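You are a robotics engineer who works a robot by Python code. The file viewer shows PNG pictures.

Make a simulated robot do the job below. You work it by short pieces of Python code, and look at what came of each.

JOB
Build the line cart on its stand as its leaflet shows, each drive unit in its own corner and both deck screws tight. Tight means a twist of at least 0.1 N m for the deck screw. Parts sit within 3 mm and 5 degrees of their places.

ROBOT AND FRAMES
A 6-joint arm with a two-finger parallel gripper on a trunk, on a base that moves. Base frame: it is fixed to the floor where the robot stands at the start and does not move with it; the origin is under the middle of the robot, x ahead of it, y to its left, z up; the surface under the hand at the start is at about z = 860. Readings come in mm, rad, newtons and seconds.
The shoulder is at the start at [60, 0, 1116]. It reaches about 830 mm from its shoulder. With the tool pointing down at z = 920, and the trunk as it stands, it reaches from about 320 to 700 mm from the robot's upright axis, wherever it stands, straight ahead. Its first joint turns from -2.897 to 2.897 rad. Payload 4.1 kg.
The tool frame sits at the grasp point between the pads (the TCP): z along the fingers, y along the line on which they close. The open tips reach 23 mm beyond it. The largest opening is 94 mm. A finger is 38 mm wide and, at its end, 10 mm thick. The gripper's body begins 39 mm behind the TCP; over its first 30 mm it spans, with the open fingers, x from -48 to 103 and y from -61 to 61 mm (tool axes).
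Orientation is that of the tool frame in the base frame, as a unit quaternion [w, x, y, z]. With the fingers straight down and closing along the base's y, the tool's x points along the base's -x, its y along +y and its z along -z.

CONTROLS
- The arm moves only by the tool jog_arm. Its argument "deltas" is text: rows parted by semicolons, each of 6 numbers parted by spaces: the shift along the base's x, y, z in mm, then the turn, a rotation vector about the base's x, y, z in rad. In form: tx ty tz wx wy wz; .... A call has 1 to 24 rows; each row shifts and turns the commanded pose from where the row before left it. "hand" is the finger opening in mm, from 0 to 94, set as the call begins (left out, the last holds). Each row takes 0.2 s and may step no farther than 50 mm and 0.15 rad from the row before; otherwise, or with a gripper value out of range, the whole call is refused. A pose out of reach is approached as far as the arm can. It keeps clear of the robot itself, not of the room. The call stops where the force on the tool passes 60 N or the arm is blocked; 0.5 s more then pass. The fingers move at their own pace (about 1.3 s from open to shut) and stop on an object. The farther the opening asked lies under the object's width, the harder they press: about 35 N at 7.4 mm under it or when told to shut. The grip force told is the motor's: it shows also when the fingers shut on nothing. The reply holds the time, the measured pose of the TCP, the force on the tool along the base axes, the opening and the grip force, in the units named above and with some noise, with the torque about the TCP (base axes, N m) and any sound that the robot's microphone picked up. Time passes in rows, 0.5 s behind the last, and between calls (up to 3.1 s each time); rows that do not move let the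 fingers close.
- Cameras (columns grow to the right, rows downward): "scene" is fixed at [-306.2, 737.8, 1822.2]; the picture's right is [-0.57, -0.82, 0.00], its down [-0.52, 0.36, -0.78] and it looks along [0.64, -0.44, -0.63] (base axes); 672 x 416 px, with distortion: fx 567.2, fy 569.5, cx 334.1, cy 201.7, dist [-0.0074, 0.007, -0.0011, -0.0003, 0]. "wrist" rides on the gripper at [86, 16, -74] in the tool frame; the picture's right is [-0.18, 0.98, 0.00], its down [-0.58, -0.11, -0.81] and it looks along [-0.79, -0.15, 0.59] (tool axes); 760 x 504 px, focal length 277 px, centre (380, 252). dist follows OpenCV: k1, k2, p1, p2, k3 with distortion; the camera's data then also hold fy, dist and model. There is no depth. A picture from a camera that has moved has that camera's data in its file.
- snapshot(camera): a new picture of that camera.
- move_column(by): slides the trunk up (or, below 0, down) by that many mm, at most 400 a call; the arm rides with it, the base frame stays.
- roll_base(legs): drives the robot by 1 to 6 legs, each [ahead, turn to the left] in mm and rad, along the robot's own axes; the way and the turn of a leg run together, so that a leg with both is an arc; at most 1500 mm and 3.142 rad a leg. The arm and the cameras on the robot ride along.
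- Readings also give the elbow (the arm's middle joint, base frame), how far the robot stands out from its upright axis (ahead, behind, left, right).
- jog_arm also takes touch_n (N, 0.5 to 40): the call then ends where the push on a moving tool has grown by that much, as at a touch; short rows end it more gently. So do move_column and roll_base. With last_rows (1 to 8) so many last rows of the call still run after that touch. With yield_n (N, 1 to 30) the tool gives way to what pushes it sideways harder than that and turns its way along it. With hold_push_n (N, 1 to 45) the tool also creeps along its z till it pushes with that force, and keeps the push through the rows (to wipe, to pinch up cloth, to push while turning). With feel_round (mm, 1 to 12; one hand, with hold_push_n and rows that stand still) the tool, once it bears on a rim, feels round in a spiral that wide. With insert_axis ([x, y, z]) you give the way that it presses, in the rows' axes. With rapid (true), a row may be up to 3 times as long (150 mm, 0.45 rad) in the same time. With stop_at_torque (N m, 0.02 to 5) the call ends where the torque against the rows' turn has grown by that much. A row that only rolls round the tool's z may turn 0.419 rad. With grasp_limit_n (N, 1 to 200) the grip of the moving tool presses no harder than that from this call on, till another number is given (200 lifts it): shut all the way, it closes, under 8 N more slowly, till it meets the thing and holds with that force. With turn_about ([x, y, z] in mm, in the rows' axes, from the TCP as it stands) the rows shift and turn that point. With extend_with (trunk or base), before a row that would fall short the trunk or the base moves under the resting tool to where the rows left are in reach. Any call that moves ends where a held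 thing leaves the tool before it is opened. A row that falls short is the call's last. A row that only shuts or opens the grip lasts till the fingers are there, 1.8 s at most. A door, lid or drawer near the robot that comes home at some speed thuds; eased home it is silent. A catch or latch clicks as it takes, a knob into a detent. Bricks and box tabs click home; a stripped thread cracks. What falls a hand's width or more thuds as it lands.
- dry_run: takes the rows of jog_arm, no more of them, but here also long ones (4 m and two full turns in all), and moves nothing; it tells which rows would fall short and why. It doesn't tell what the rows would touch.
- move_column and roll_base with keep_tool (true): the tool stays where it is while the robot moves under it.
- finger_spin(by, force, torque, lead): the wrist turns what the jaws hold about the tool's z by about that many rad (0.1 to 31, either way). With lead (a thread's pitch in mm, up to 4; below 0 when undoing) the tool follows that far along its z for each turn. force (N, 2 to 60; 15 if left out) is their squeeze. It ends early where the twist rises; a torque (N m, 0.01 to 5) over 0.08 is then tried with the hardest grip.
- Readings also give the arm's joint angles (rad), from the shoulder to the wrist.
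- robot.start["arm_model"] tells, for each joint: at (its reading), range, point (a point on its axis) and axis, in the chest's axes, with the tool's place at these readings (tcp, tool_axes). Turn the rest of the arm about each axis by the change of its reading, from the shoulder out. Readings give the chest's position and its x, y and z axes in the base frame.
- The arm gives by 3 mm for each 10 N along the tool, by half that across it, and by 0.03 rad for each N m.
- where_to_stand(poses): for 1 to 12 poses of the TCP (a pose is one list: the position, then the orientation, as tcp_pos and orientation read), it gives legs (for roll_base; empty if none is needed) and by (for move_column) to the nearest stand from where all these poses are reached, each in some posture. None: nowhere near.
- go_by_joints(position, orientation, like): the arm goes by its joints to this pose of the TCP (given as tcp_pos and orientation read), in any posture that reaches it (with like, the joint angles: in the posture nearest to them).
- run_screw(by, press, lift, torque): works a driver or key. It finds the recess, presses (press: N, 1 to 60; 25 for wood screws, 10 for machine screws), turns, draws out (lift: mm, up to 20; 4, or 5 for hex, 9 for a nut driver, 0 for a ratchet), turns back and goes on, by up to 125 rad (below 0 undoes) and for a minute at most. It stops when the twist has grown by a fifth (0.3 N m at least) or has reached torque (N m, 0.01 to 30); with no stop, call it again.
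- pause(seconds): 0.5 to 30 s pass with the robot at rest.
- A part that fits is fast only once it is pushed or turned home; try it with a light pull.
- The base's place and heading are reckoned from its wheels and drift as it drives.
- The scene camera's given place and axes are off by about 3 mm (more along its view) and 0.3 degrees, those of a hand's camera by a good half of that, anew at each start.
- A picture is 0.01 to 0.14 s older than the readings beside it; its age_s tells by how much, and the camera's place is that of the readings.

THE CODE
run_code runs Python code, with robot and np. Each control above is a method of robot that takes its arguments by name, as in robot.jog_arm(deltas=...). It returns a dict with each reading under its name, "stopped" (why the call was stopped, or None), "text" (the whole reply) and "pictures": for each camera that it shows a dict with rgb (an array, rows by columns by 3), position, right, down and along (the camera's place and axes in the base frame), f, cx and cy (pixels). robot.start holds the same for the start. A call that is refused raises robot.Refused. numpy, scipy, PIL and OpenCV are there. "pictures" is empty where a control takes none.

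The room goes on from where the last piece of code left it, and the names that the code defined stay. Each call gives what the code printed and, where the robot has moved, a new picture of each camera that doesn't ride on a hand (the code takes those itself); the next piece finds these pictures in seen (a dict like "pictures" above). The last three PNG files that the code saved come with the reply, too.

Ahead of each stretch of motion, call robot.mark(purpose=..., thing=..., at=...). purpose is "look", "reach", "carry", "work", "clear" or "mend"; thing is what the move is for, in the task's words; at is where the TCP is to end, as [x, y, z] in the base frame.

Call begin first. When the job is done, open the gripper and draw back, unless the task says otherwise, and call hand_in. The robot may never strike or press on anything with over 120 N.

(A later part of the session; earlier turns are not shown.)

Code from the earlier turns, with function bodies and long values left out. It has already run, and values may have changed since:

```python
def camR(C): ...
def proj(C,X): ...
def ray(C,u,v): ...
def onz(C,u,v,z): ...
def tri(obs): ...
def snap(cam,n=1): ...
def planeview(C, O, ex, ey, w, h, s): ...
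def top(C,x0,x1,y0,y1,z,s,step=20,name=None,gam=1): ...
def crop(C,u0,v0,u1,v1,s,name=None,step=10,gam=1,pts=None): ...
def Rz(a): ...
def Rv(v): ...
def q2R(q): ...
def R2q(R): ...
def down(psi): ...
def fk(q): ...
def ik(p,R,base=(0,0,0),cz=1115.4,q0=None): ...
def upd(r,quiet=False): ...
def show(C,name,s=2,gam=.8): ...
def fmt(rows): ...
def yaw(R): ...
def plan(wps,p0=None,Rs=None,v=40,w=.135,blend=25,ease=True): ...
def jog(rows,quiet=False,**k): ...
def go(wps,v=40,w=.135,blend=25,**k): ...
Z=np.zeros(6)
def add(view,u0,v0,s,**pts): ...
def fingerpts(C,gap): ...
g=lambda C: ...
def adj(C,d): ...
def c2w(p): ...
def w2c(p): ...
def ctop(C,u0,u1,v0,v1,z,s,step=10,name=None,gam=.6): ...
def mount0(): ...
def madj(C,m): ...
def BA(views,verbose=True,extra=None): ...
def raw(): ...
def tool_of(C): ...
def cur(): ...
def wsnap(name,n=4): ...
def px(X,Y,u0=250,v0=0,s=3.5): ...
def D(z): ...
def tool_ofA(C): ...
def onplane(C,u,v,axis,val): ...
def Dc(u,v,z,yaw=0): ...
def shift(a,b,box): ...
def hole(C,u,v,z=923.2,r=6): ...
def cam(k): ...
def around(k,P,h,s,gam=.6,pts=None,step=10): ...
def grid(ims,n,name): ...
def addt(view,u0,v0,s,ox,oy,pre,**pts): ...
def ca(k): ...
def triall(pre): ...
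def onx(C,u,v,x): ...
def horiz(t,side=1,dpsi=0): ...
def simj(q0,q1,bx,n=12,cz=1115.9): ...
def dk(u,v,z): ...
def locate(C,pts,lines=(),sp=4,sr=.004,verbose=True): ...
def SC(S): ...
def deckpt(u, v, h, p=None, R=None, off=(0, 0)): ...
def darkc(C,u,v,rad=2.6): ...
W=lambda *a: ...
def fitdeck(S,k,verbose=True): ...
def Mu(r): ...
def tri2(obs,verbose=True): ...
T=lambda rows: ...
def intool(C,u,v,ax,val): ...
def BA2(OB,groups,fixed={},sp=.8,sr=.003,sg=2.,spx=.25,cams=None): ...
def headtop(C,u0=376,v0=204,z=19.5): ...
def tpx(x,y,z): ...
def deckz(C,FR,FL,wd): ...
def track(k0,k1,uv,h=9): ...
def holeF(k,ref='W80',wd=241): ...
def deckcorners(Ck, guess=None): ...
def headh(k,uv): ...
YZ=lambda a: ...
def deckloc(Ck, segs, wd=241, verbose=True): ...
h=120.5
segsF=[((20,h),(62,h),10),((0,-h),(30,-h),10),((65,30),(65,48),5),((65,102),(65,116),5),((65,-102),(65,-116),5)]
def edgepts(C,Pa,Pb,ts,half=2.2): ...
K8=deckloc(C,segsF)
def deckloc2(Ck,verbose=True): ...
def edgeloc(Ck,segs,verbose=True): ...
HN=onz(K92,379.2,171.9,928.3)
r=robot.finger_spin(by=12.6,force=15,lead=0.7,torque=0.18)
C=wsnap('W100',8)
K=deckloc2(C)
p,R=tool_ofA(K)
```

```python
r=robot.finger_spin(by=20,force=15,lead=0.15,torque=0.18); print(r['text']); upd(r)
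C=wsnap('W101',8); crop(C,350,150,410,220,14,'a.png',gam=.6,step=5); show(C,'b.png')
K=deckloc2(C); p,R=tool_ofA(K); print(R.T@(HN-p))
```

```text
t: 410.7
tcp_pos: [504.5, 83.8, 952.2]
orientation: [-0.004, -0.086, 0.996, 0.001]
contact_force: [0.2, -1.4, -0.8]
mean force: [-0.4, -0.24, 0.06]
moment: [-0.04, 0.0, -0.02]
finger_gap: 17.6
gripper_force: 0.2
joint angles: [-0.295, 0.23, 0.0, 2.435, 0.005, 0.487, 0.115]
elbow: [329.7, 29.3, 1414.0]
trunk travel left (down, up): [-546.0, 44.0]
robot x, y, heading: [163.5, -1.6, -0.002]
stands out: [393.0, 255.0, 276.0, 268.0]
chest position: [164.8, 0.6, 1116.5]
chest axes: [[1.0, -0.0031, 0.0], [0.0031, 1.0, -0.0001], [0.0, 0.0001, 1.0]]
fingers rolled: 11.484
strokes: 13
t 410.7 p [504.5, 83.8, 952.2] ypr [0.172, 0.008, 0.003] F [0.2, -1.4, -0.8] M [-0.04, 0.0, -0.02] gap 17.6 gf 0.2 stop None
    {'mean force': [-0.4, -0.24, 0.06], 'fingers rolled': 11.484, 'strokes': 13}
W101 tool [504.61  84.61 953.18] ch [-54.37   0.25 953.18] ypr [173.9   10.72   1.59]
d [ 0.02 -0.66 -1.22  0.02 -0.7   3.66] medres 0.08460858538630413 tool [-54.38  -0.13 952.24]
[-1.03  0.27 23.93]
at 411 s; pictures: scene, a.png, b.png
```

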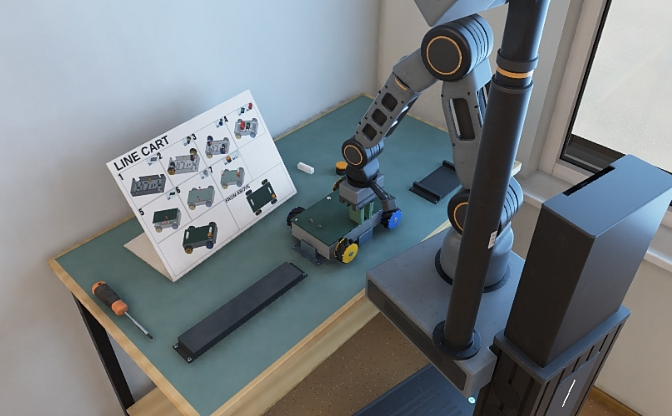

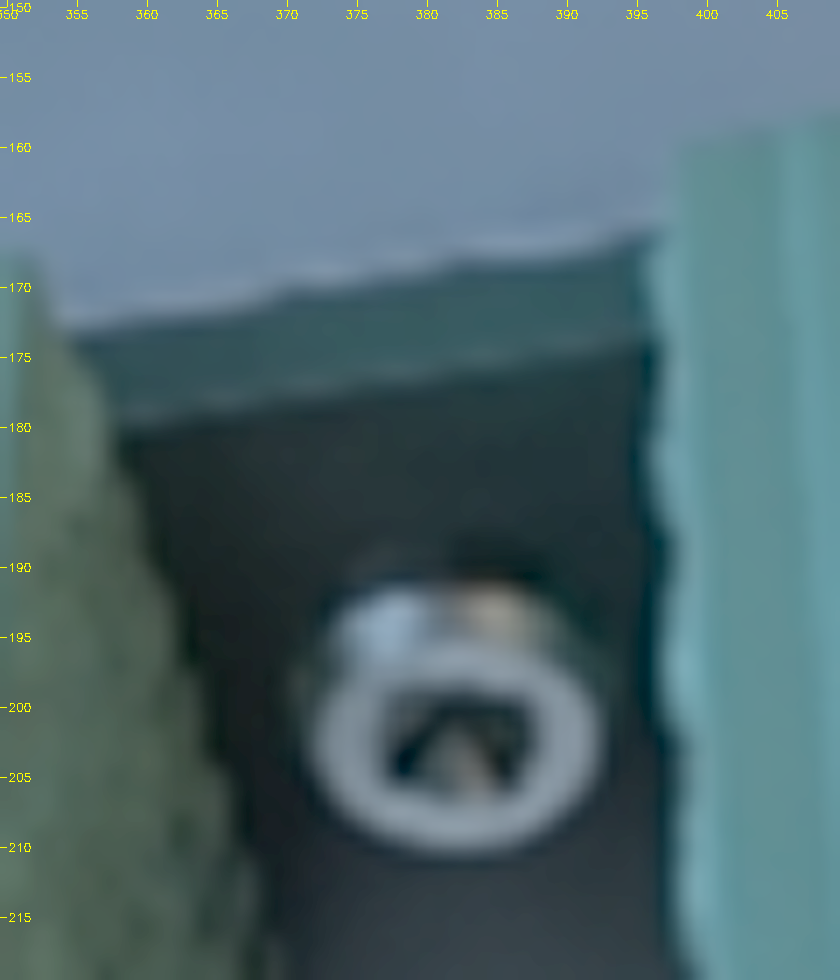

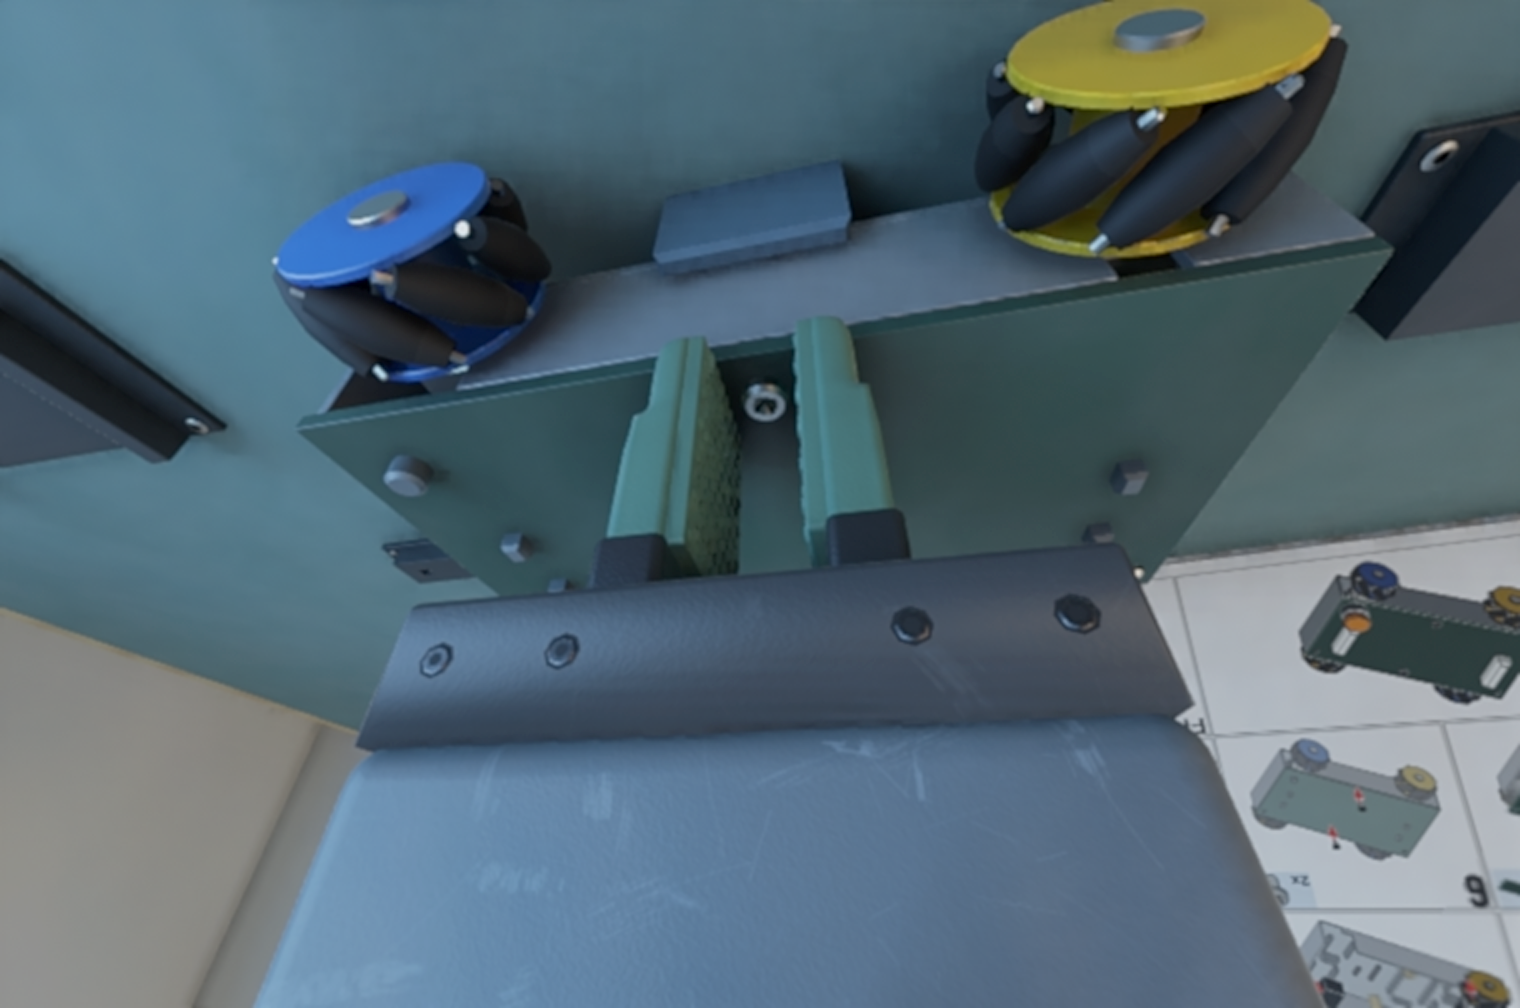

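```python
r=robot.finger_spin(by=6,force=15,lead=0.05,torque=0.18); print(r['text']); upd(r)
C=wsnap('W102',8); crop(C,350,150,410,220,14,'a.png',gam=.6,step=5)
K=deckloc2(C); p,R=tool_ofA(K); print(R.T@(HN-p))
```

```text
t: 432.2
tcp_pos: [504.5, 83.5, 952.1]
orientation: [-0.007, -0.077, 0.997, -0.001]
contact_force: [-0.6, 0.4, 0.2]
mean force: [-0.13, -0.15, 0.42]
moment: [-0.02, -0.03, 0.02]
finger_gap: 17.0
gripper_force: 0.1
joint angles: [-0.295, 0.229, 0.0, 2.433, 0.003, 0.496, 0.134]
elbow: [327.6, 31.4, 1412.9]
trunk travel left (down, up): [-546.0, 44.0]
robot x, y, heading: [163.5, -1.6, -0.002]
stands out: [394.0, 255.0, 277.0, 268.0]
chest position: [164.9, 0.6, 1116.5]
chest axes: [[1.0, -0.0031, 0.0], [0.0031, 1.0, -0.0001], [0.0, 0.0001, 1.0]]
fingers rolled: 2.95
strokes: 5
stopped: it turns too hard, or the strokes slip, at about 0.14 N m
t 432.2 p [504.5, 83.5, 952.1] ypr [0.154, 0.014, -0.001] F [-0.6, 0.4, 0.2] M [-0.02, -0.03, 0.02] gap 17.0 gf 0.1 stop it turns too hard, or the strokes slip, at about 0.14 N m
    {'mean force': [-0.13, -0.15, 0.42], 'fingers rolled': 2.95, 'strokes': 5}
W102 tool [504.6   83.1  951.49] ch [-54.66  -1.23 951.49] ypr [154.84  14.47   0.27]
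d [-0.17  0.93  1.24 -0.23 -0.12  3.63] medres 0.06161893117722722 tool [-54.59  -0.03 952.94]
[-1.36  0.23 24.62]
at 432 s; pictures: scene, a.png
```

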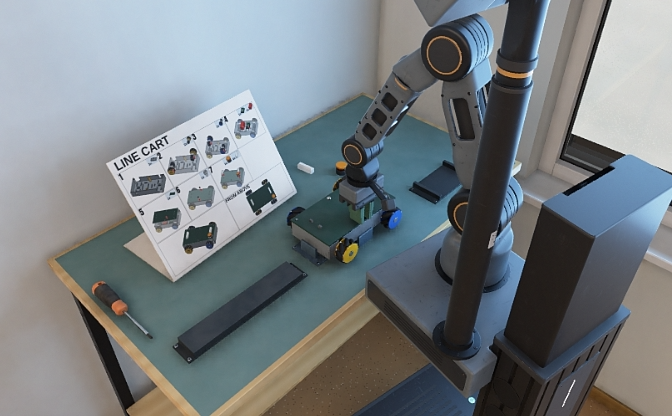

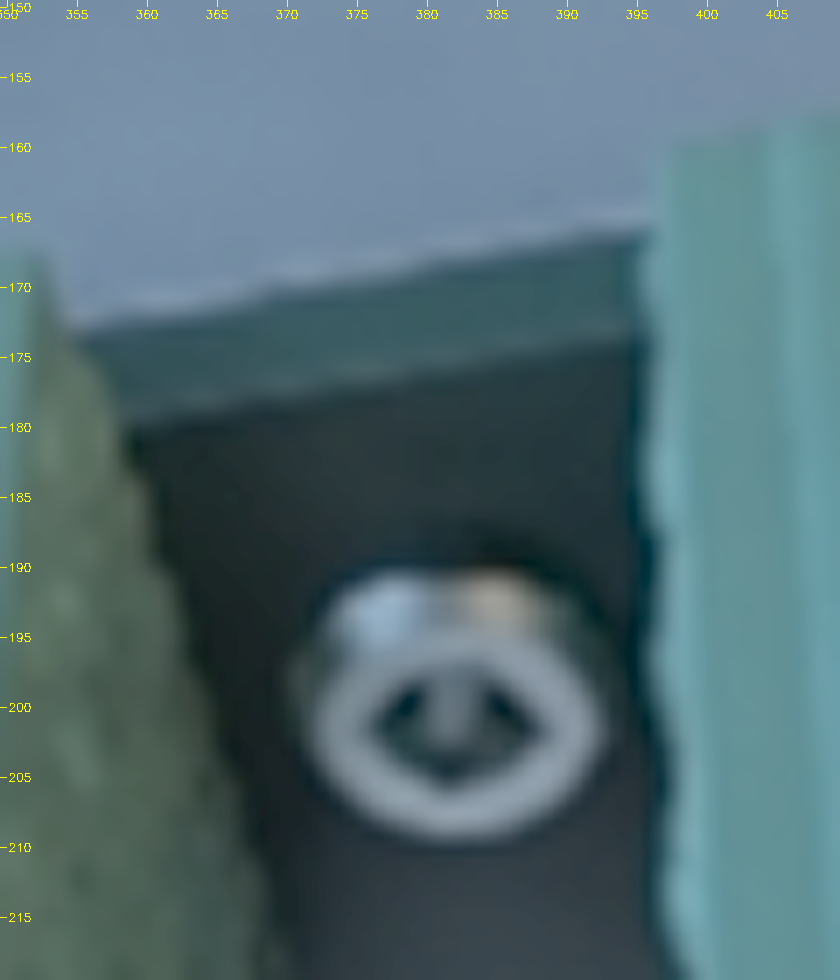

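```python
r=jog([Dc(.5,.2,-.9),Z,Z,Z,Z],hand=0,grasp_limit_n=200)
def meanM(n=8):
    Ms=[];Fs=[]
    for i in range(n):
        s_=robot.snapshot(camera='wrist')
        if 'moment' in s_: Ms.append(s_['moment']);Fs.append(s_['contact_force'])
    return (np.mean(Ms,0),np.std(Ms,0),np.mean(Fs,0)) if Ms else list(s_)
print(meanM())
r=jog([YZ(-.1)]*5+[Z])
print(meanM())
C=wsnap('W103',8); crop(C,350,150,410,220,14,'a.png',gam=.5,step=5)
```

```text
t 433.3 p [504.6, 83.4, 952.1] ypr [0.156, 0.016, -0.001] F [-1.7, -2.8, 3.3] M [-0.06, 0.0, 0.09] gap 9.1 gf 34.8 stop None
    {'mean force': [-1.37, -3.2, 3.27], "joints allow a turn about the tool's z of": [2.793, -3.142]}
['stopped', 'text', 'taken', 'pictures']
t 434.7 p [504.9, 83.4, 952.1] ypr [-0.344, 0.017, 0.003] F [0.3, -5.5, 3.0] M [-0.1, -0.02, 0.02] gap 9.2 gf 35.3 stop None
    {"joints allow a turn about the tool's z of": [2.269, -3.491]}
['stopped', 'text', 'taken', 'pictures']
W103 tool [504.68  83.36 952.81] ch [-54.54  -0.99 952.81] ypr [-344.65   16.4     0.87]
at 435 s; pictures: scene, a.png
```

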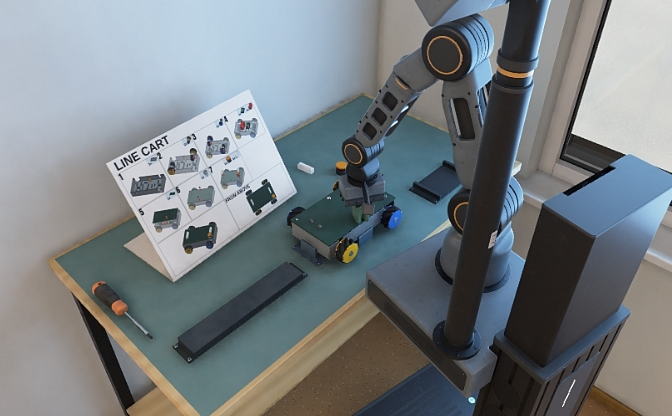

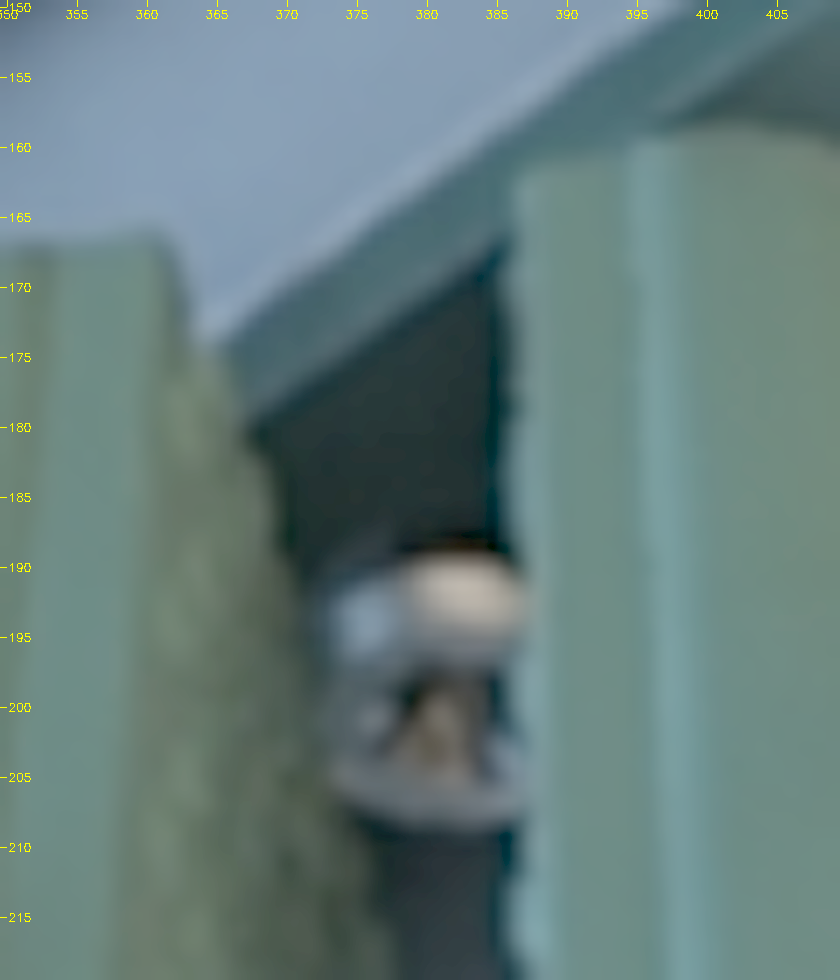

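```python
r=jog([np.array([0,-.9,.8,0,0,0]),Z,Z])
r=jog([YZ(-.12)]*6,stop_at_torque=0.12); print(r['text'])
C=wsnap('W104',8); crop(C,350,150,410,220,14,'a.png',gam=.5,step=5)
```

```text
t 435.3 p [504.9, 83.3, 952.1] ypr [-0.346, 0.017, 0.003] F [0.0, 0.3, 3.4] M [-0.02, 0.04, 0.03] gap 9.2 gf 35.0 stop None
    {'mean force': [-0.59, -0.73, 3.18], "joints allow a turn about the tool's z of": [2.269, -3.491]}
t 436.6 p [506.4, 83.0, 953.8] ypr [-0.671, 0.018, 0.004] F [0.6, -0.2, 0.5] M [-0.02, 0.04, 0.0] gap 9.2 gf 35.8 stop stopped in row 5: the torque grew by the amount asked; the commanded pose is now the measured one
    {"joints allow a turn about the tool's z of": [2.094, -3.84], 'stopped in row 5': 'the torque grew by the amount asked; the commanded pose is now the measured one'}
STOPPED stopped in row 5: the torque grew by the amount asked; the commanded pose is now the measured one
t: 436.6
tcp_pos: [506.4, 83.0, 953.8]
orientation: [-0.008, 0.329, 0.944, 0.005]
contact_force: [0.6, -0.2, 0.5]
moment: [-0.02, 0.04, 0.0]
finger_gap: 9.2
gripper_force: 35.8
joint angles: [-0.284, 0.227, 0.0, 2.433, 0.031, 0.489, 0.923]
elbow: [327.9, 29.1, 1410.8]
joints allow a turn about the tool's z of: [2.094, -3.84]
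trunk travel left (down, up): [-546.0, 44.0]
robot x, y, heading: [163.5, -1.6, -0.002]
stands out: [394.0, 255.0, 277.0, 268.0]
chest position: [164.9, -0.7, 1115.2]
chest axes: [[1.0, -0.0031, 0.0], [0.0031, 1.0, -0.0001], [0.0, 0.0001, 1.0]]
stopped in row 5: the torque grew by the amount asked; the commanded pose is now the measured one
W104 tool [504.32  81.94 953.73] ch [-55.16  -2.32 953.73] ypr [-669.6    17.06    1.99]
at 437 s; pictures: scene, a.png
```

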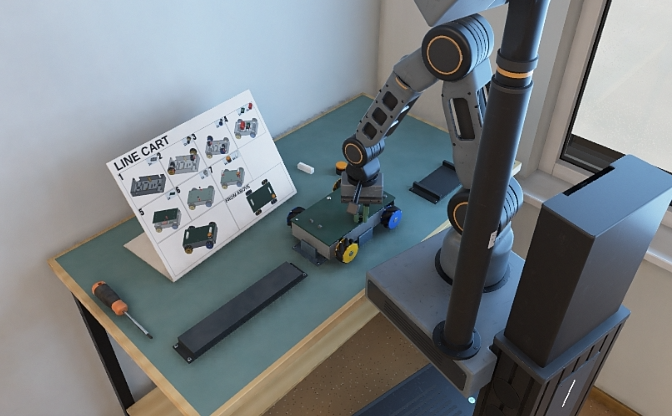

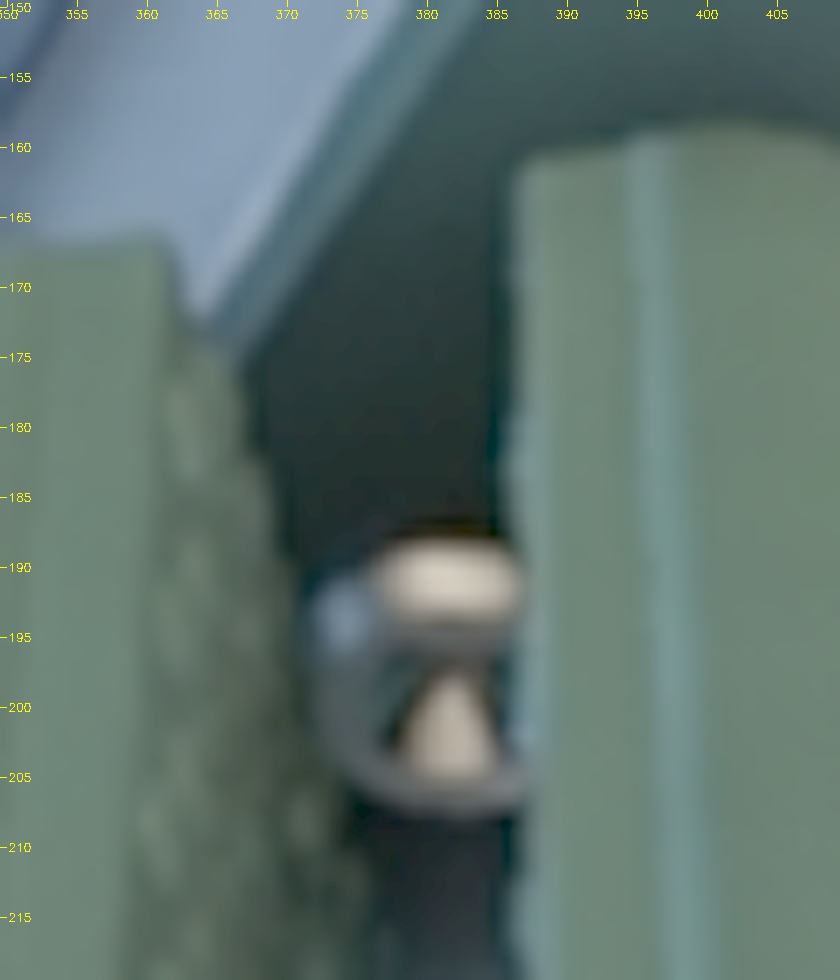

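```python
p,R=cur()
rows=[Z,Z]+plan([(p+Rz(.192)@np.array([.8,.6,-1.3]),down(.19))],v=40,w=.14,ease=False)
r=jog(rows,hand=17)
C=wsnap('W105',8); crop(C,350,150,410,220,14,'a.png',gam=.6,step=5)
K=deckloc2(C); p,R=tool_ofA(K); print(R.T@(HN-p))
```

```text
t 439.2 p [506.9, 84.6, 951.4] ypr [0.192, 0.002, 0.002] F [-1.7, -0.7, 4.8] M [0.02, -0.03, -0.04] gap 16.8 gf 0.1 stop None
    {"joints allow a turn about the tool's z of": [2.793, -3.142]}
W105 tool [506.47  84.26 951.88] ch [-52.61  -0.45 951.88] ypr [192.16  -0.57   0.97]
d [-0.65 -0.36 -0.03  1.94 -0.16 -1.19] medres 0.12339263353339014 tool [-53.33  -0.7  952.07]
[ 0.28  0.8  23.78]
at 439 s; pictures: scene, a.png
```

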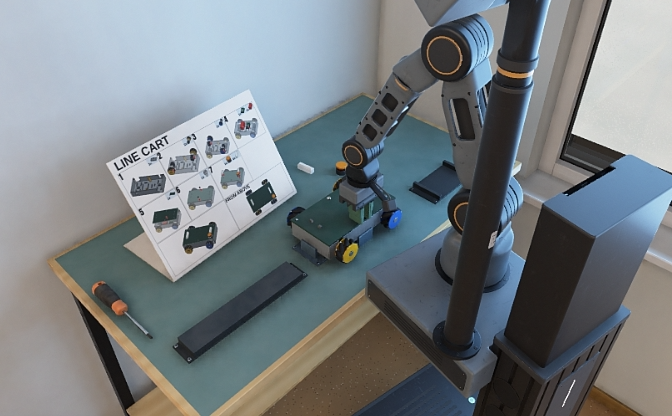

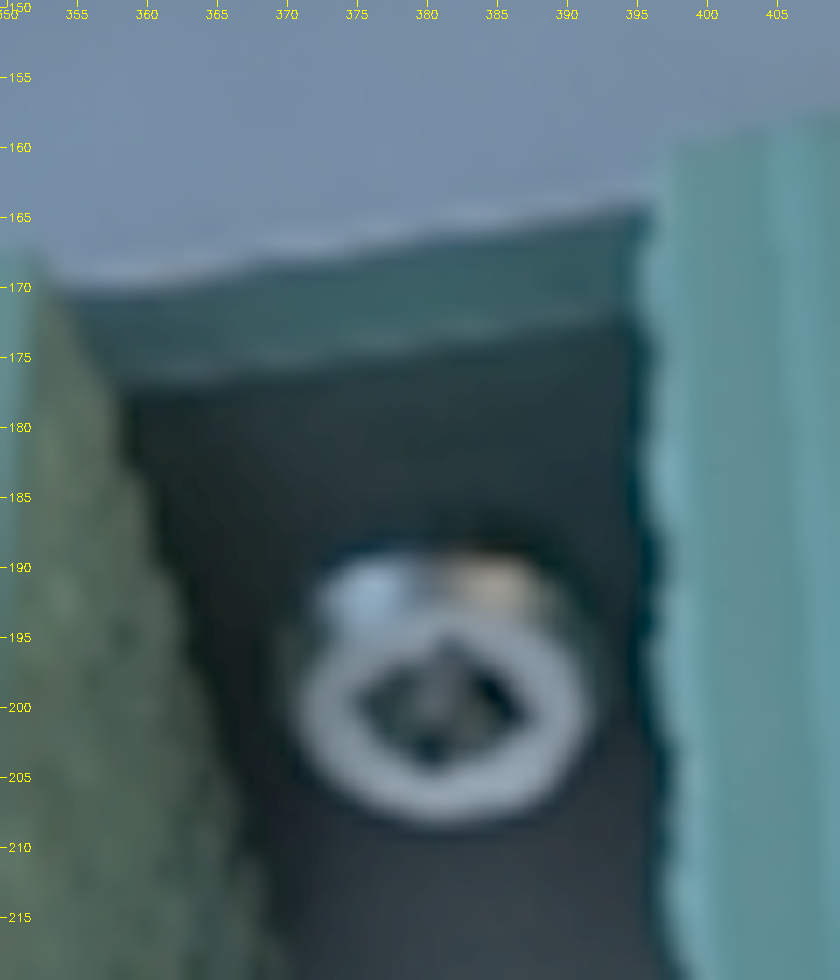

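```python
r=jog([Dc(-.4,0,1.6),Z,Z])
r=jog([Z],hand=0)
r=jog([Z,Z])
r=jog([YZ(-.3)]*4,stop_at_torque=0.16)
C=wsnap('W106',8); crop(C,350,150,410,220,14,'a.png',gam=.5,step=5)
```

```text
t 439.9 p [505.6, 84.5, 952.4] ypr [0.188, 0.0, 0.0] F [-0.1, 0.3, 0.7] M [-0.04, -0.01, 0.0] gap 17.3 gf 0.0 stop None
    {'mean force': [-0.28, 0.34, -0.26], "joints allow a turn about the tool's z of": [2.793, -3.142]}
t 440.7 p [506.1, 84.4, 955.5] ypr [0.188, 0.0, 0.0] F [0.2, -1.2, 0.1] M [-0.04, 0.02, 0.04] gap 9.0 gf 34.9 stop None
    {'mean force': [0.04, -0.38, 0.15], "joints allow a turn about the tool's z of": [2.793, -3.142]}
t 441.2 p [506.1, 84.4, 955.4] ypr [0.19, 0.0, 0.0] F [0.2, -1.7, 1.4] M [-0.04, -0.04, 0.06] gap 9.0 gf 34.7 stop None
    {'mean force': [0.37, -1.56, 1.06], "joints allow a turn about the tool's z of": [2.793, -3.142]}
t 442.8 p [505.4, 83.7, 954.4] ypr [-1.015, -0.002, -0.003] F [-0.4, -3.3, -0.4] M [-0.12, -0.09, 0.02] gap 9.0 gf 34.4 stop None
    {"joints allow a turn about the tool's z of": [1.571, -4.189]}
W106 tool [504.34  83.54 953.42] ch [-54.83  -0.75 953.42] ypr [-1014.16    -0.45    -1.8 ]
at 443 s; pictures: scene, a.png
```

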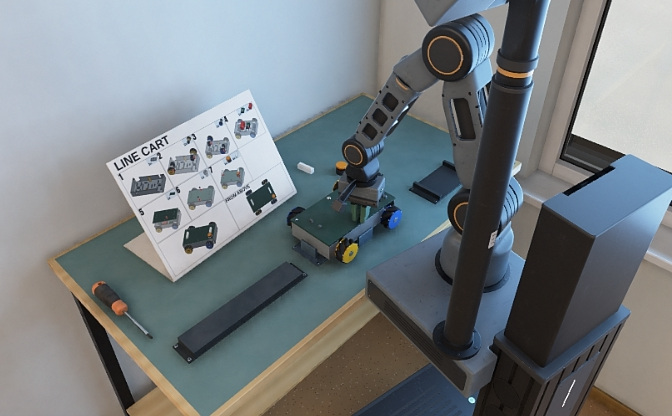

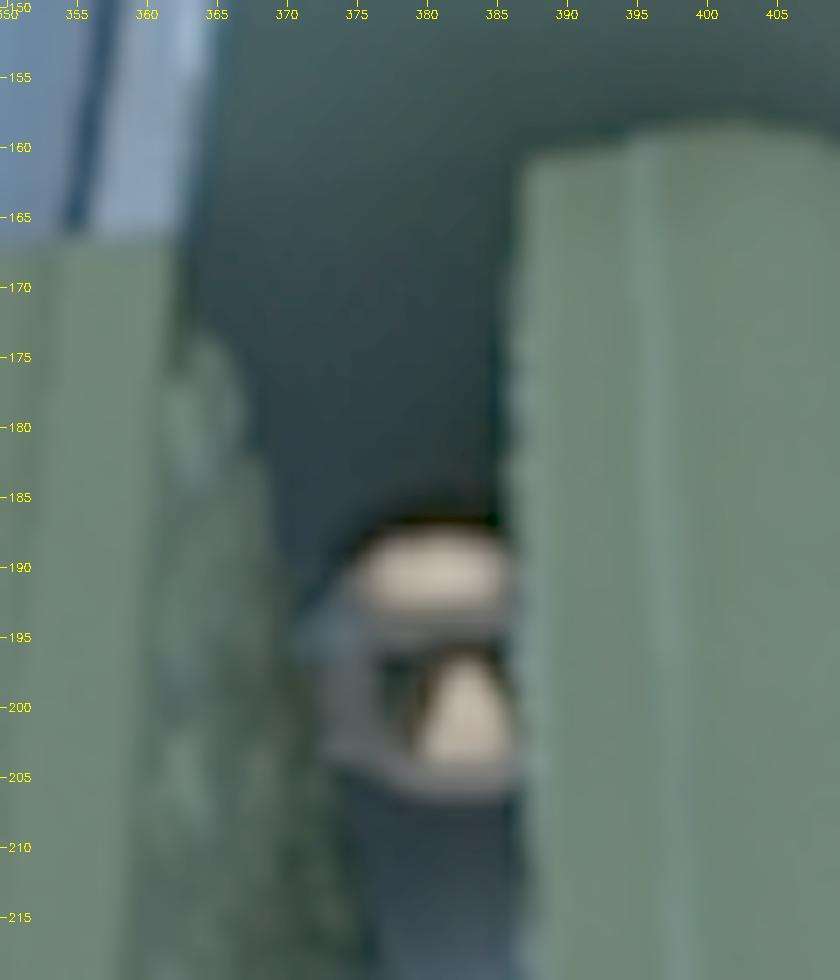

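```python
robot.mark(purpose='clear',thing='deck screw',at=[float(x) for x in c2w([-20,-25,990])])
rows=[Z,Z]+plan([(c2w([-53,-1,975]),down(-.75)),(c2w([-20,-40,990]),down(.19))],v=40,w=.145)
r=jog(rows,hand=50)
C=wsnap('W107',12); show(C,'a.png')
ims=[]
for P in (W(-53.3,0,931),W(53.3,0,931)):
    u,v=proj(C,P)[0].round().astype(int); ims.append(crop(C,u-18,v-18,u+18,v+18,20,gam=.6,step=5))
grid(ims,2,'b.png')
```

```text
t 446.8 p [546.3, 52.2, 989.8] ypr [0.192, -0.001, 0.006] F [0.4, 0.3, 0.3] M [-0.01, 0.0, 0.01] gap 50.1 gf 0.1 stop None
    {"joints allow a turn about the tool's z of": [2.967, -2.967]}
W107 tool [546.65  51.94 989.85] ch [-19.34 -39.84 989.85] ypr [190.6   -0.31   7.87]
at 447 s; pictures: scene, a.png, b.png
```

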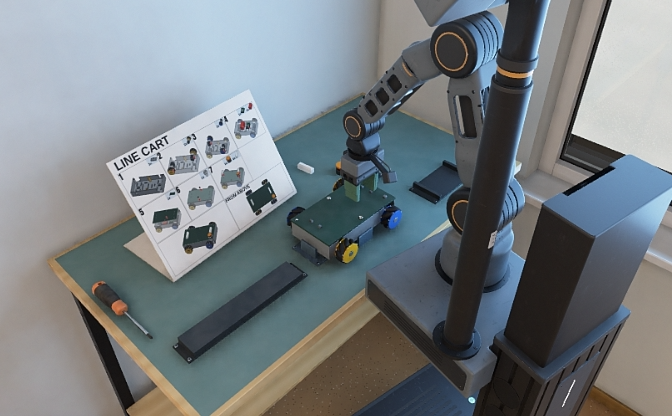

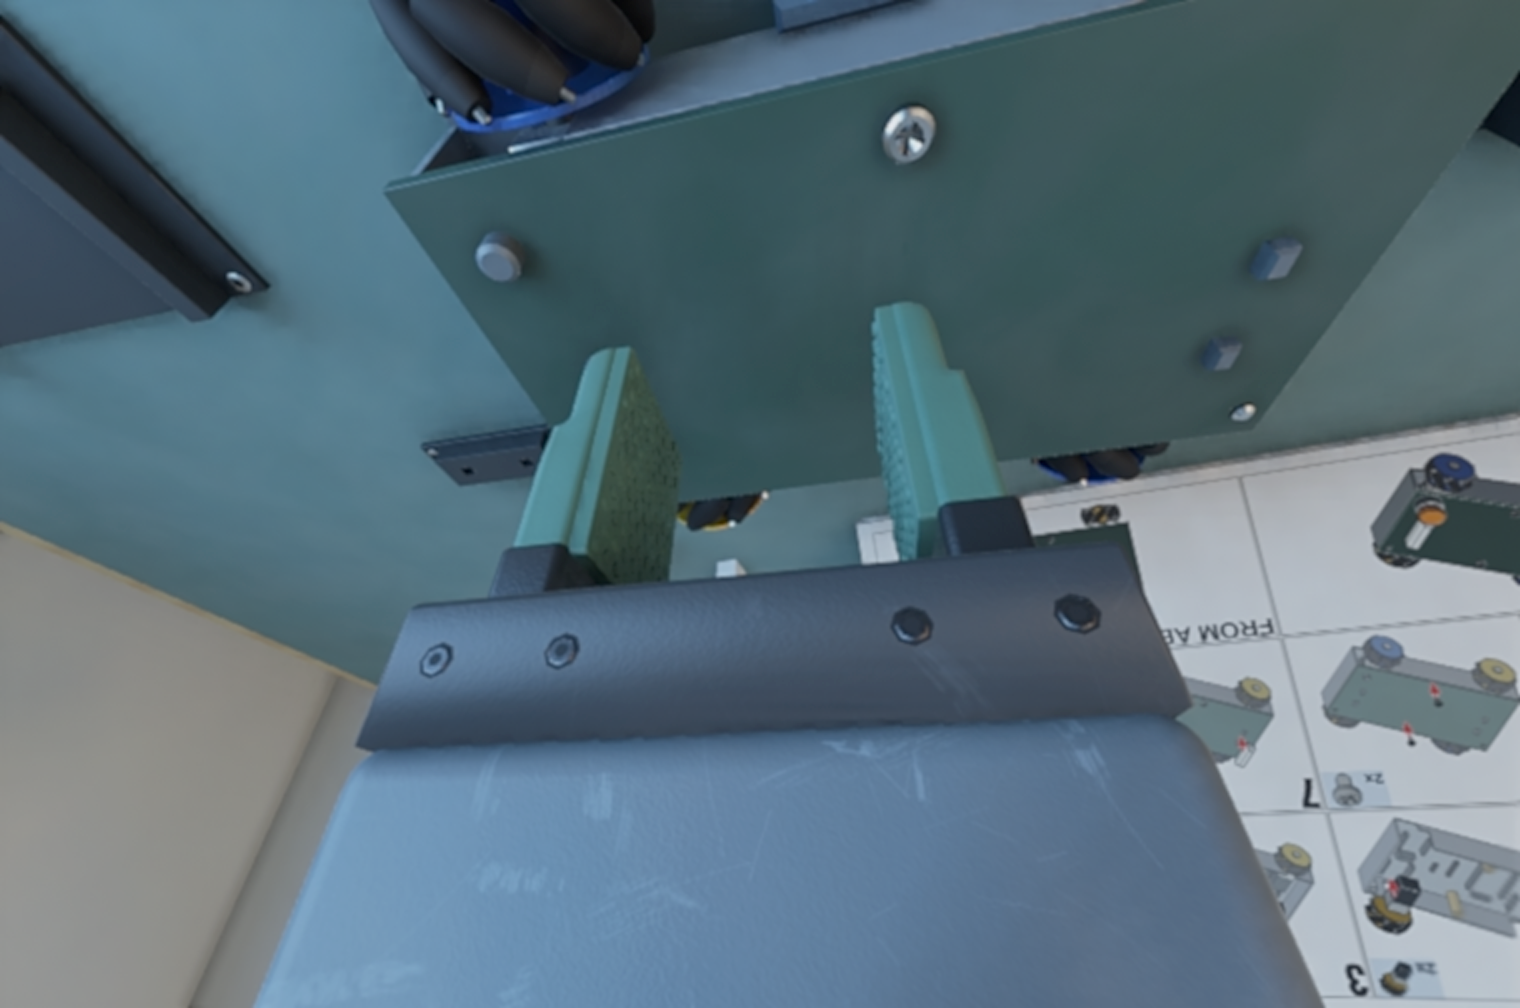

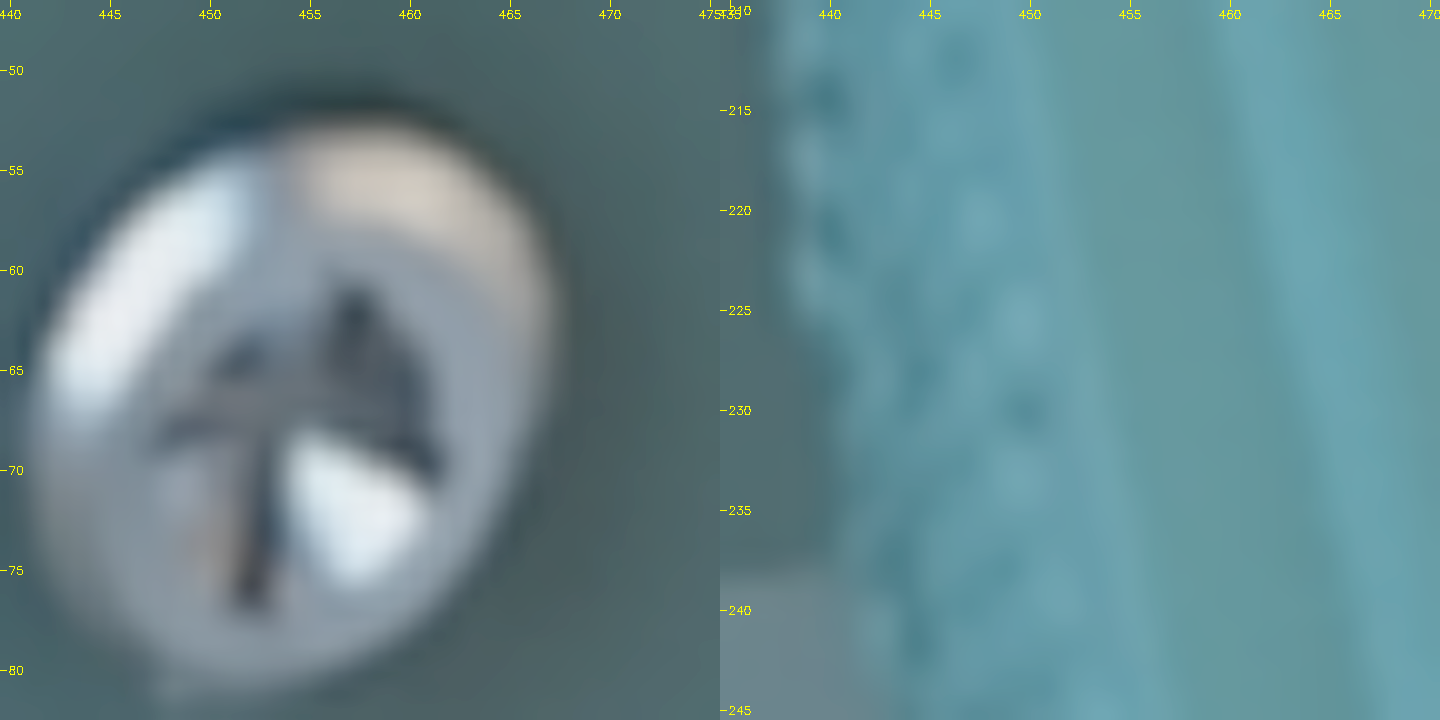

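```python
robot.mark(purpose='work',thing='deck screw',at=[float(x) for x in c2w([52.5,-1.3,953.5])])
r=go([(c2w([50,-3,985]),down(.19)),(c2w([51.5,-2,962]),down(.19))],v=40,hand=20)
C=wsnap('W108',12); crop(C,350,150,410,220,14,'a.png',gam=.6,step=5)
K=deckloc(C,segsF); p,R=tool_ofA(K)
K79=deckloc(cam('W79'),segsF); HF=onz(K79,384.2,172.4,928.3); print(w2c(HF), R.T@(HF-p))
```

```text
t 447.9 p [611.0, 102.4, 963.3] ypr [0.192, 0.002, -0.002] F [-0.5, -0.4, -0.3] M [0.02, -0.03, 0.02] gap 19.8 gf 0.0 stop None
    {"joints allow a turn about the tool's z of": [2.793, -2.967]}
W108 tool [610.12 104.55 963.95] ch [ 53.01  -0.31 963.95] ypr [193.47   5.15  -3.75]
d [ 0.08 -1.2   0.37 -1.53  0.31  3.92] medres 0.0706287823963464 tool [ 52.84  -1.33 964.51]
d [ 0.04  2.71 -0.88  0.01 -0.03  3.51] medres 0.07972946655498703 tool [ 49.98  -0.51 972.23]
[ 52.9   0.1 928.3] [-0.28  1.63 36.2 ]
at 448 s; pictures: scene, a.png
```

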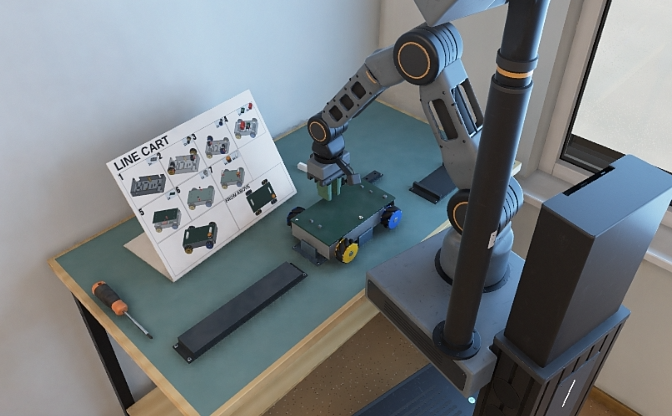

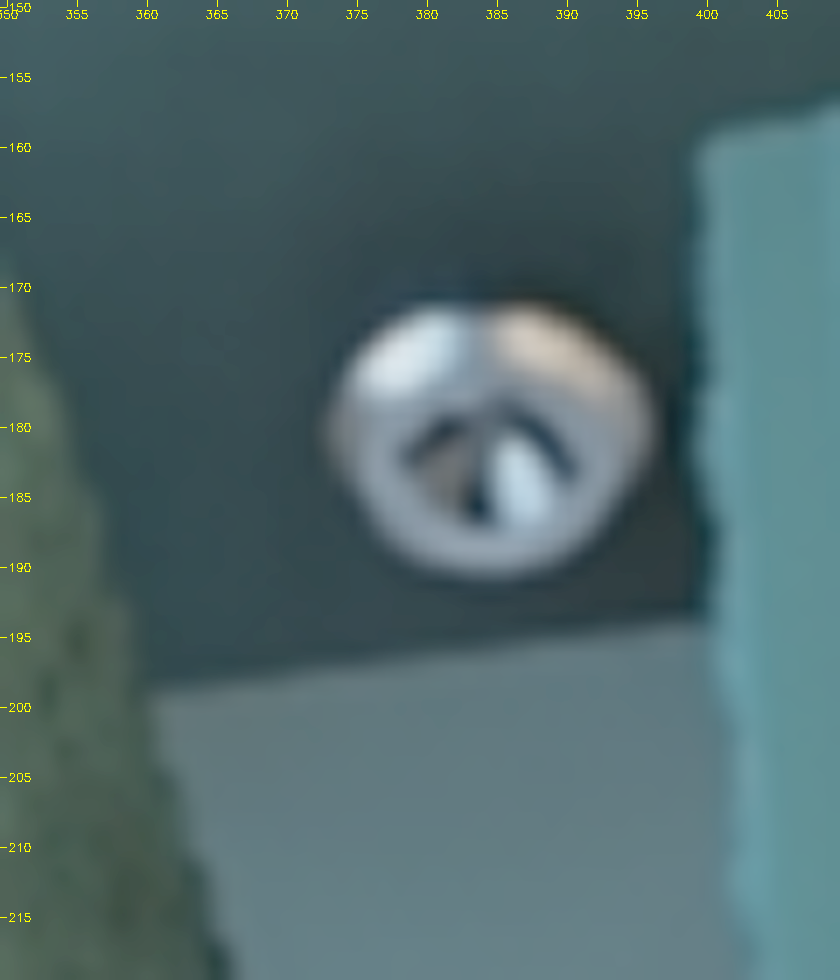

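```python
print(intool(C,384.6,183.0,0,-.28))
K107=edgeloc(cam('W107'),[((-25,h,928.3),(55,h,928.3),12),((-60,-h,928.3),(10,-h,928.3),12),((65,-55,928.3),(65,-15,928.3),6),((65,105,928.3),(65,117,928.3),4),((-65,50,923.5),(-65,-60,923.5),10)])
K105=deckloc2(cam('W105')); K102=deckloc2(cam('W102'))
tri2([(K107,454.4,68.9),(K105,381.2,200.3),(K102,382.2,201.7)])
tri2([(K,384.6,183.0),(K8,382.3,200.9)])
r=jog([Dc(0,.6,-6),Dc(0,.4,-3.5),Dc(0,.1,-1.5)])
C=wsnap('W109',12); crop(C,350,150,410,220,14,'a.png',gam=.6,step=5)
K=deckloc(C,segsF); p,R=tool_ofA(K); print(R.T@(HF-p))
```

```text
[-0.28  1.21 32.03]
d [-0.23  1.24 -0.74  2.13  4.1  -7.29] medres 0.09832504095912499 tool [-19.74 -39.08 988.96]
d [-0.65 -0.36 -0.03  1.94 -0.16 -1.19] medres 0.12339263353339014 tool [-53.33  -0.7  952.07]
d [-0.17  0.93  1.24 -0.23 -0.12  3.63] medres 0.06161893117722722 tool [-54.59  -0.03 952.94]
tri [505.81  83.84 932.19] ch [-53.34  -0.74 932.19] res [array([0.1, 0.1]), array([ 0.8, -0. ]), array([-0.8, -0. ])]
tri [609.55 104.5  933.27] ch [ 52.44  -0.25 933.27] res [array([-0.1,  0.3]), array([-0.1, -0.3])]
t 448.7 p [610.4, 104.5, 951.8] ypr [0.192, 0.002, -0.002] F [1.2, -0.6, 2.3] M [0.01, -0.02, -0.01] gap 19.8 gf 0.1 stop None
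    {"joints allow a turn about the tool's z of": [2.793, -2.967]}
W109 tool [611.67 104.81 952.95] ch [ 54.58  -0.35 952.95] ypr [191.4    1.14  -1.16]
d [-1.25 -0.16 -0.95 -1.24  0.14  7.04] medres 0.056982351391259095 tool [ 53.38   0.21 952.21]
[ 0.44 -0.04 23.91]
at 449 s; pictures: scene, a.png
```

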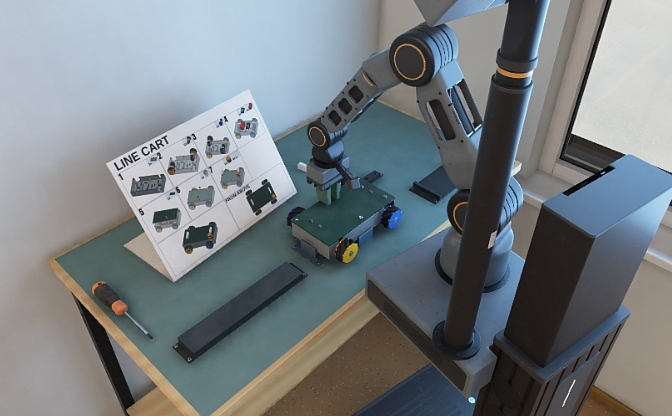

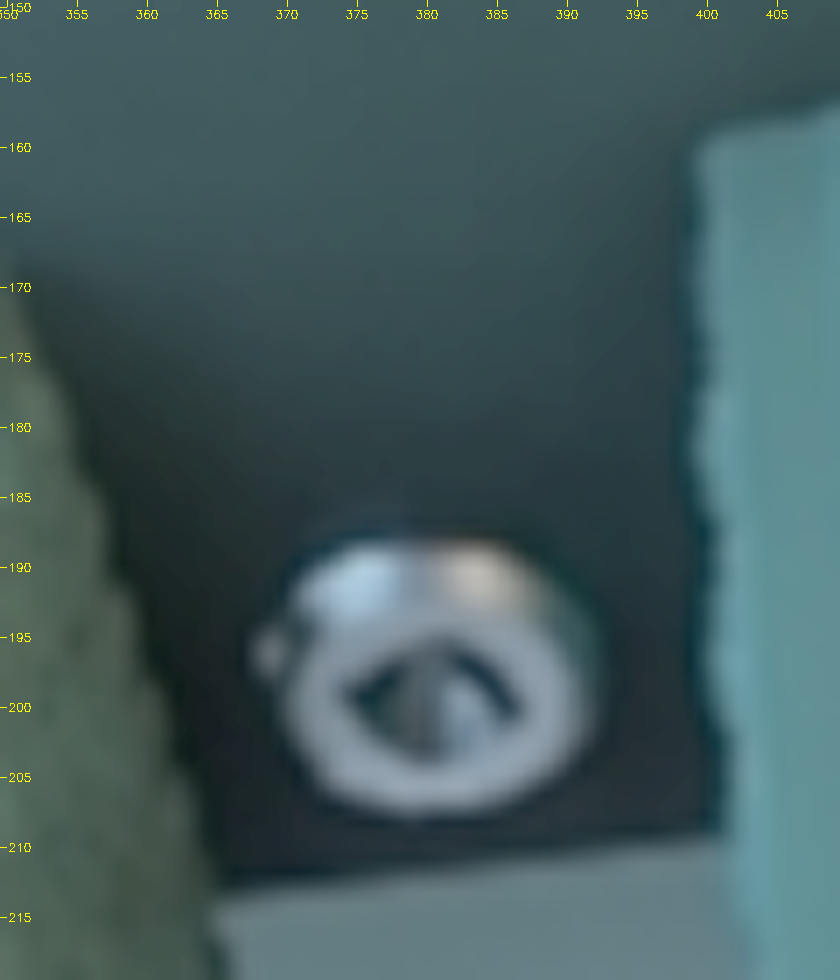

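```python
r=jog([Dc(-.6,-.3,1.2),Z])
r=jog([Z],hand=0)
C=wsnap('W110',8); K=deckloc(C,segsF); p,R=tool_ofA(K); print(R.T@(HF-p))
r=jog([YZ(-.3)]*4,stop_at_torque=0.16)
C=wsnap('W111',8); K=deckloc(C,segsF); p,R=tool_ofA(K); print(R.T@(HF-p))
grid([crop(cam(k),360,180,400,215,18,gam=.5,step=5) for k in ('W110','W111')],2,'a.png')
```

```text
t 449.2 p [610.3, 104.3, 952.2] ypr [0.192, 0.002, 0.0] F [-0.1, 0.1, 1.1] M [0.0, -0.02, 0.0] gap 19.8 gf 0.1 stop None
    {"joints allow a turn about the tool's z of": [2.793, -2.967]}
t 450.0 p [610.7, 104.1, 952.1] ypr [0.192, 0.0, -0.002] F [1.4, 0.4, 2.3] M [-0.08, 0.0, 0.04] gap 8.9 gf 35.0 stop None
    {'mean force': [0.52, 0.17, 0.53], "joints allow a turn about the tool's z of": [2.793, -2.967]}
W110 tool [611.34 104.58 952.92] ch [ 54.21  -0.51 952.92] ypr [191.39   1.46  -1.4 ]
d [-0.86 -0.2  -0.1  -1.59 -0.06  6.16] medres 0.06242968644960456 tool [ 53.39  -0.17 953.05]
[ 0.44  0.36 24.75]
t 451.7 p [607.9, 103.9, 954.4] ypr [-1.011, 0.004, -0.002] F [-1.8, 2.2, 2.3] M [0.01, 0.0, 0.05] gap 9.2 gf 35.3 stop None
    {"joints allow a turn about the tool's z of": [1.745, -4.189]}
W111 tool [608.36 102.84 952.38] ch [ 50.95  -1.65 952.38] ypr [-1009.1      3.36    -2.17]
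d [-0.94 -1.31  2.95 -1.07  0.18  3.51] medres 1.128483018182636 tool [ 50.    -2.79 955.63]
[ 1.56  3.84 27.32]
at 452 s; pictures: scene, a.png
```

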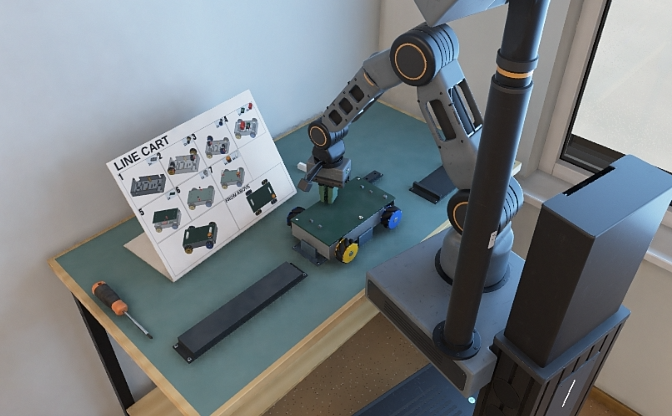

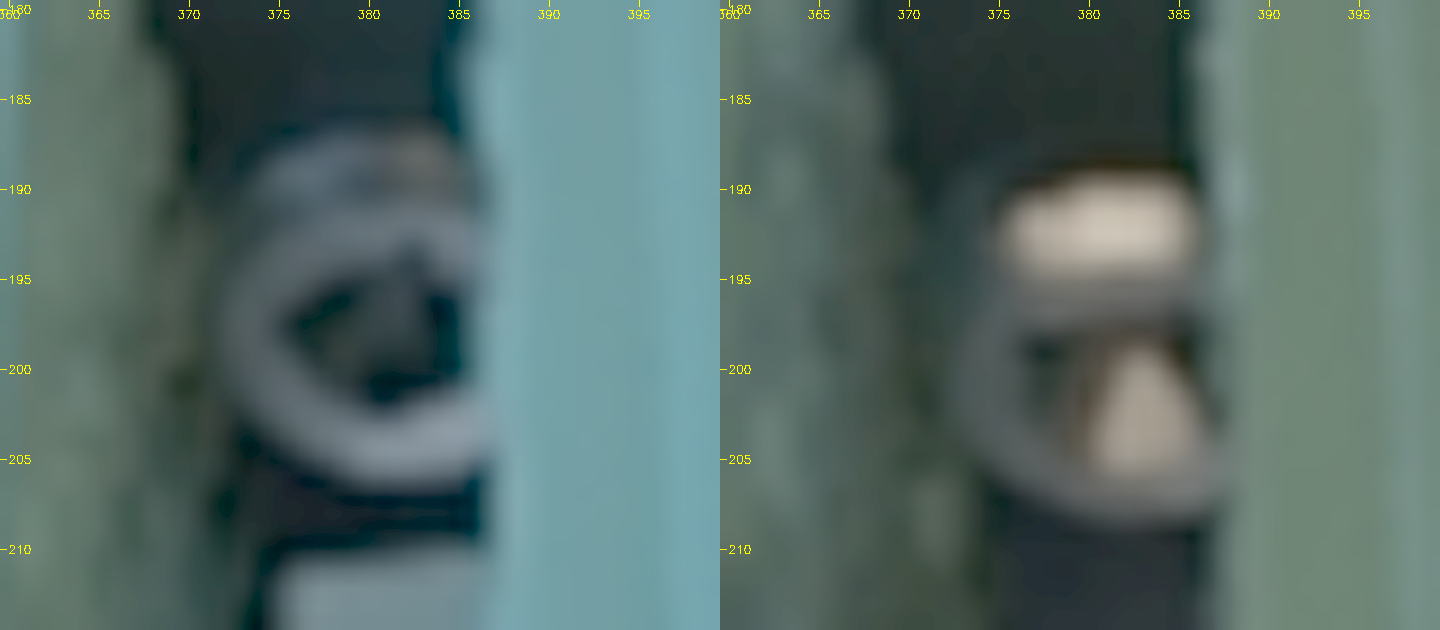

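```python
r=jog([np.array([-.3,.3,.6,0,0,0]),Z,Z,Z])
r=jog([YZ(-.2)]*4,stop_at_torque=0.12)
C=wsnap('W112',8); crop(C,360,180,400,215,18,'a.png',gam=.5,step=5); show(C,'b.png')
```

```text
t 452.5 p [607.9, 103.9, 954.4] ypr [-1.011, 0.002, -0.001] F [-0.4, 0.1, 0.5] M [0.03, 0.03, -0.04] gap 9.4 gf 34.8 stop None
    {'mean force': [0.51, 0.0, 0.43], "joints allow a turn about the tool's z of": [1.745, -4.189]}
t 453.6 p [609.4, 104.2, 953.0] ypr [-1.374, -0.001, -0.004] F [-0.7, -0.3, 0.7] M [0.01, 0.01, -0.03] gap 9.2 gf 34.8 stop stopped in row 4: the torque grew by the amount asked; the commanded pose is now the measured one
    {"joints allow a turn about the tool's z of": [1.396, -4.538], 'stopped in row 4': 'the torque grew by the amount asked; the commanded pose is now the measured one'}
STOPPED stopped in row 4: the torque grew by the amount asked; the commanded pose is now the measured one
W112 tool [607.86 104.35 952.98] ch [ 50.75  -0.08 952.98] ypr [-1373.44     0.77    -6.5 ]
at 454 s; pictures: scene, a.png, b.png
```

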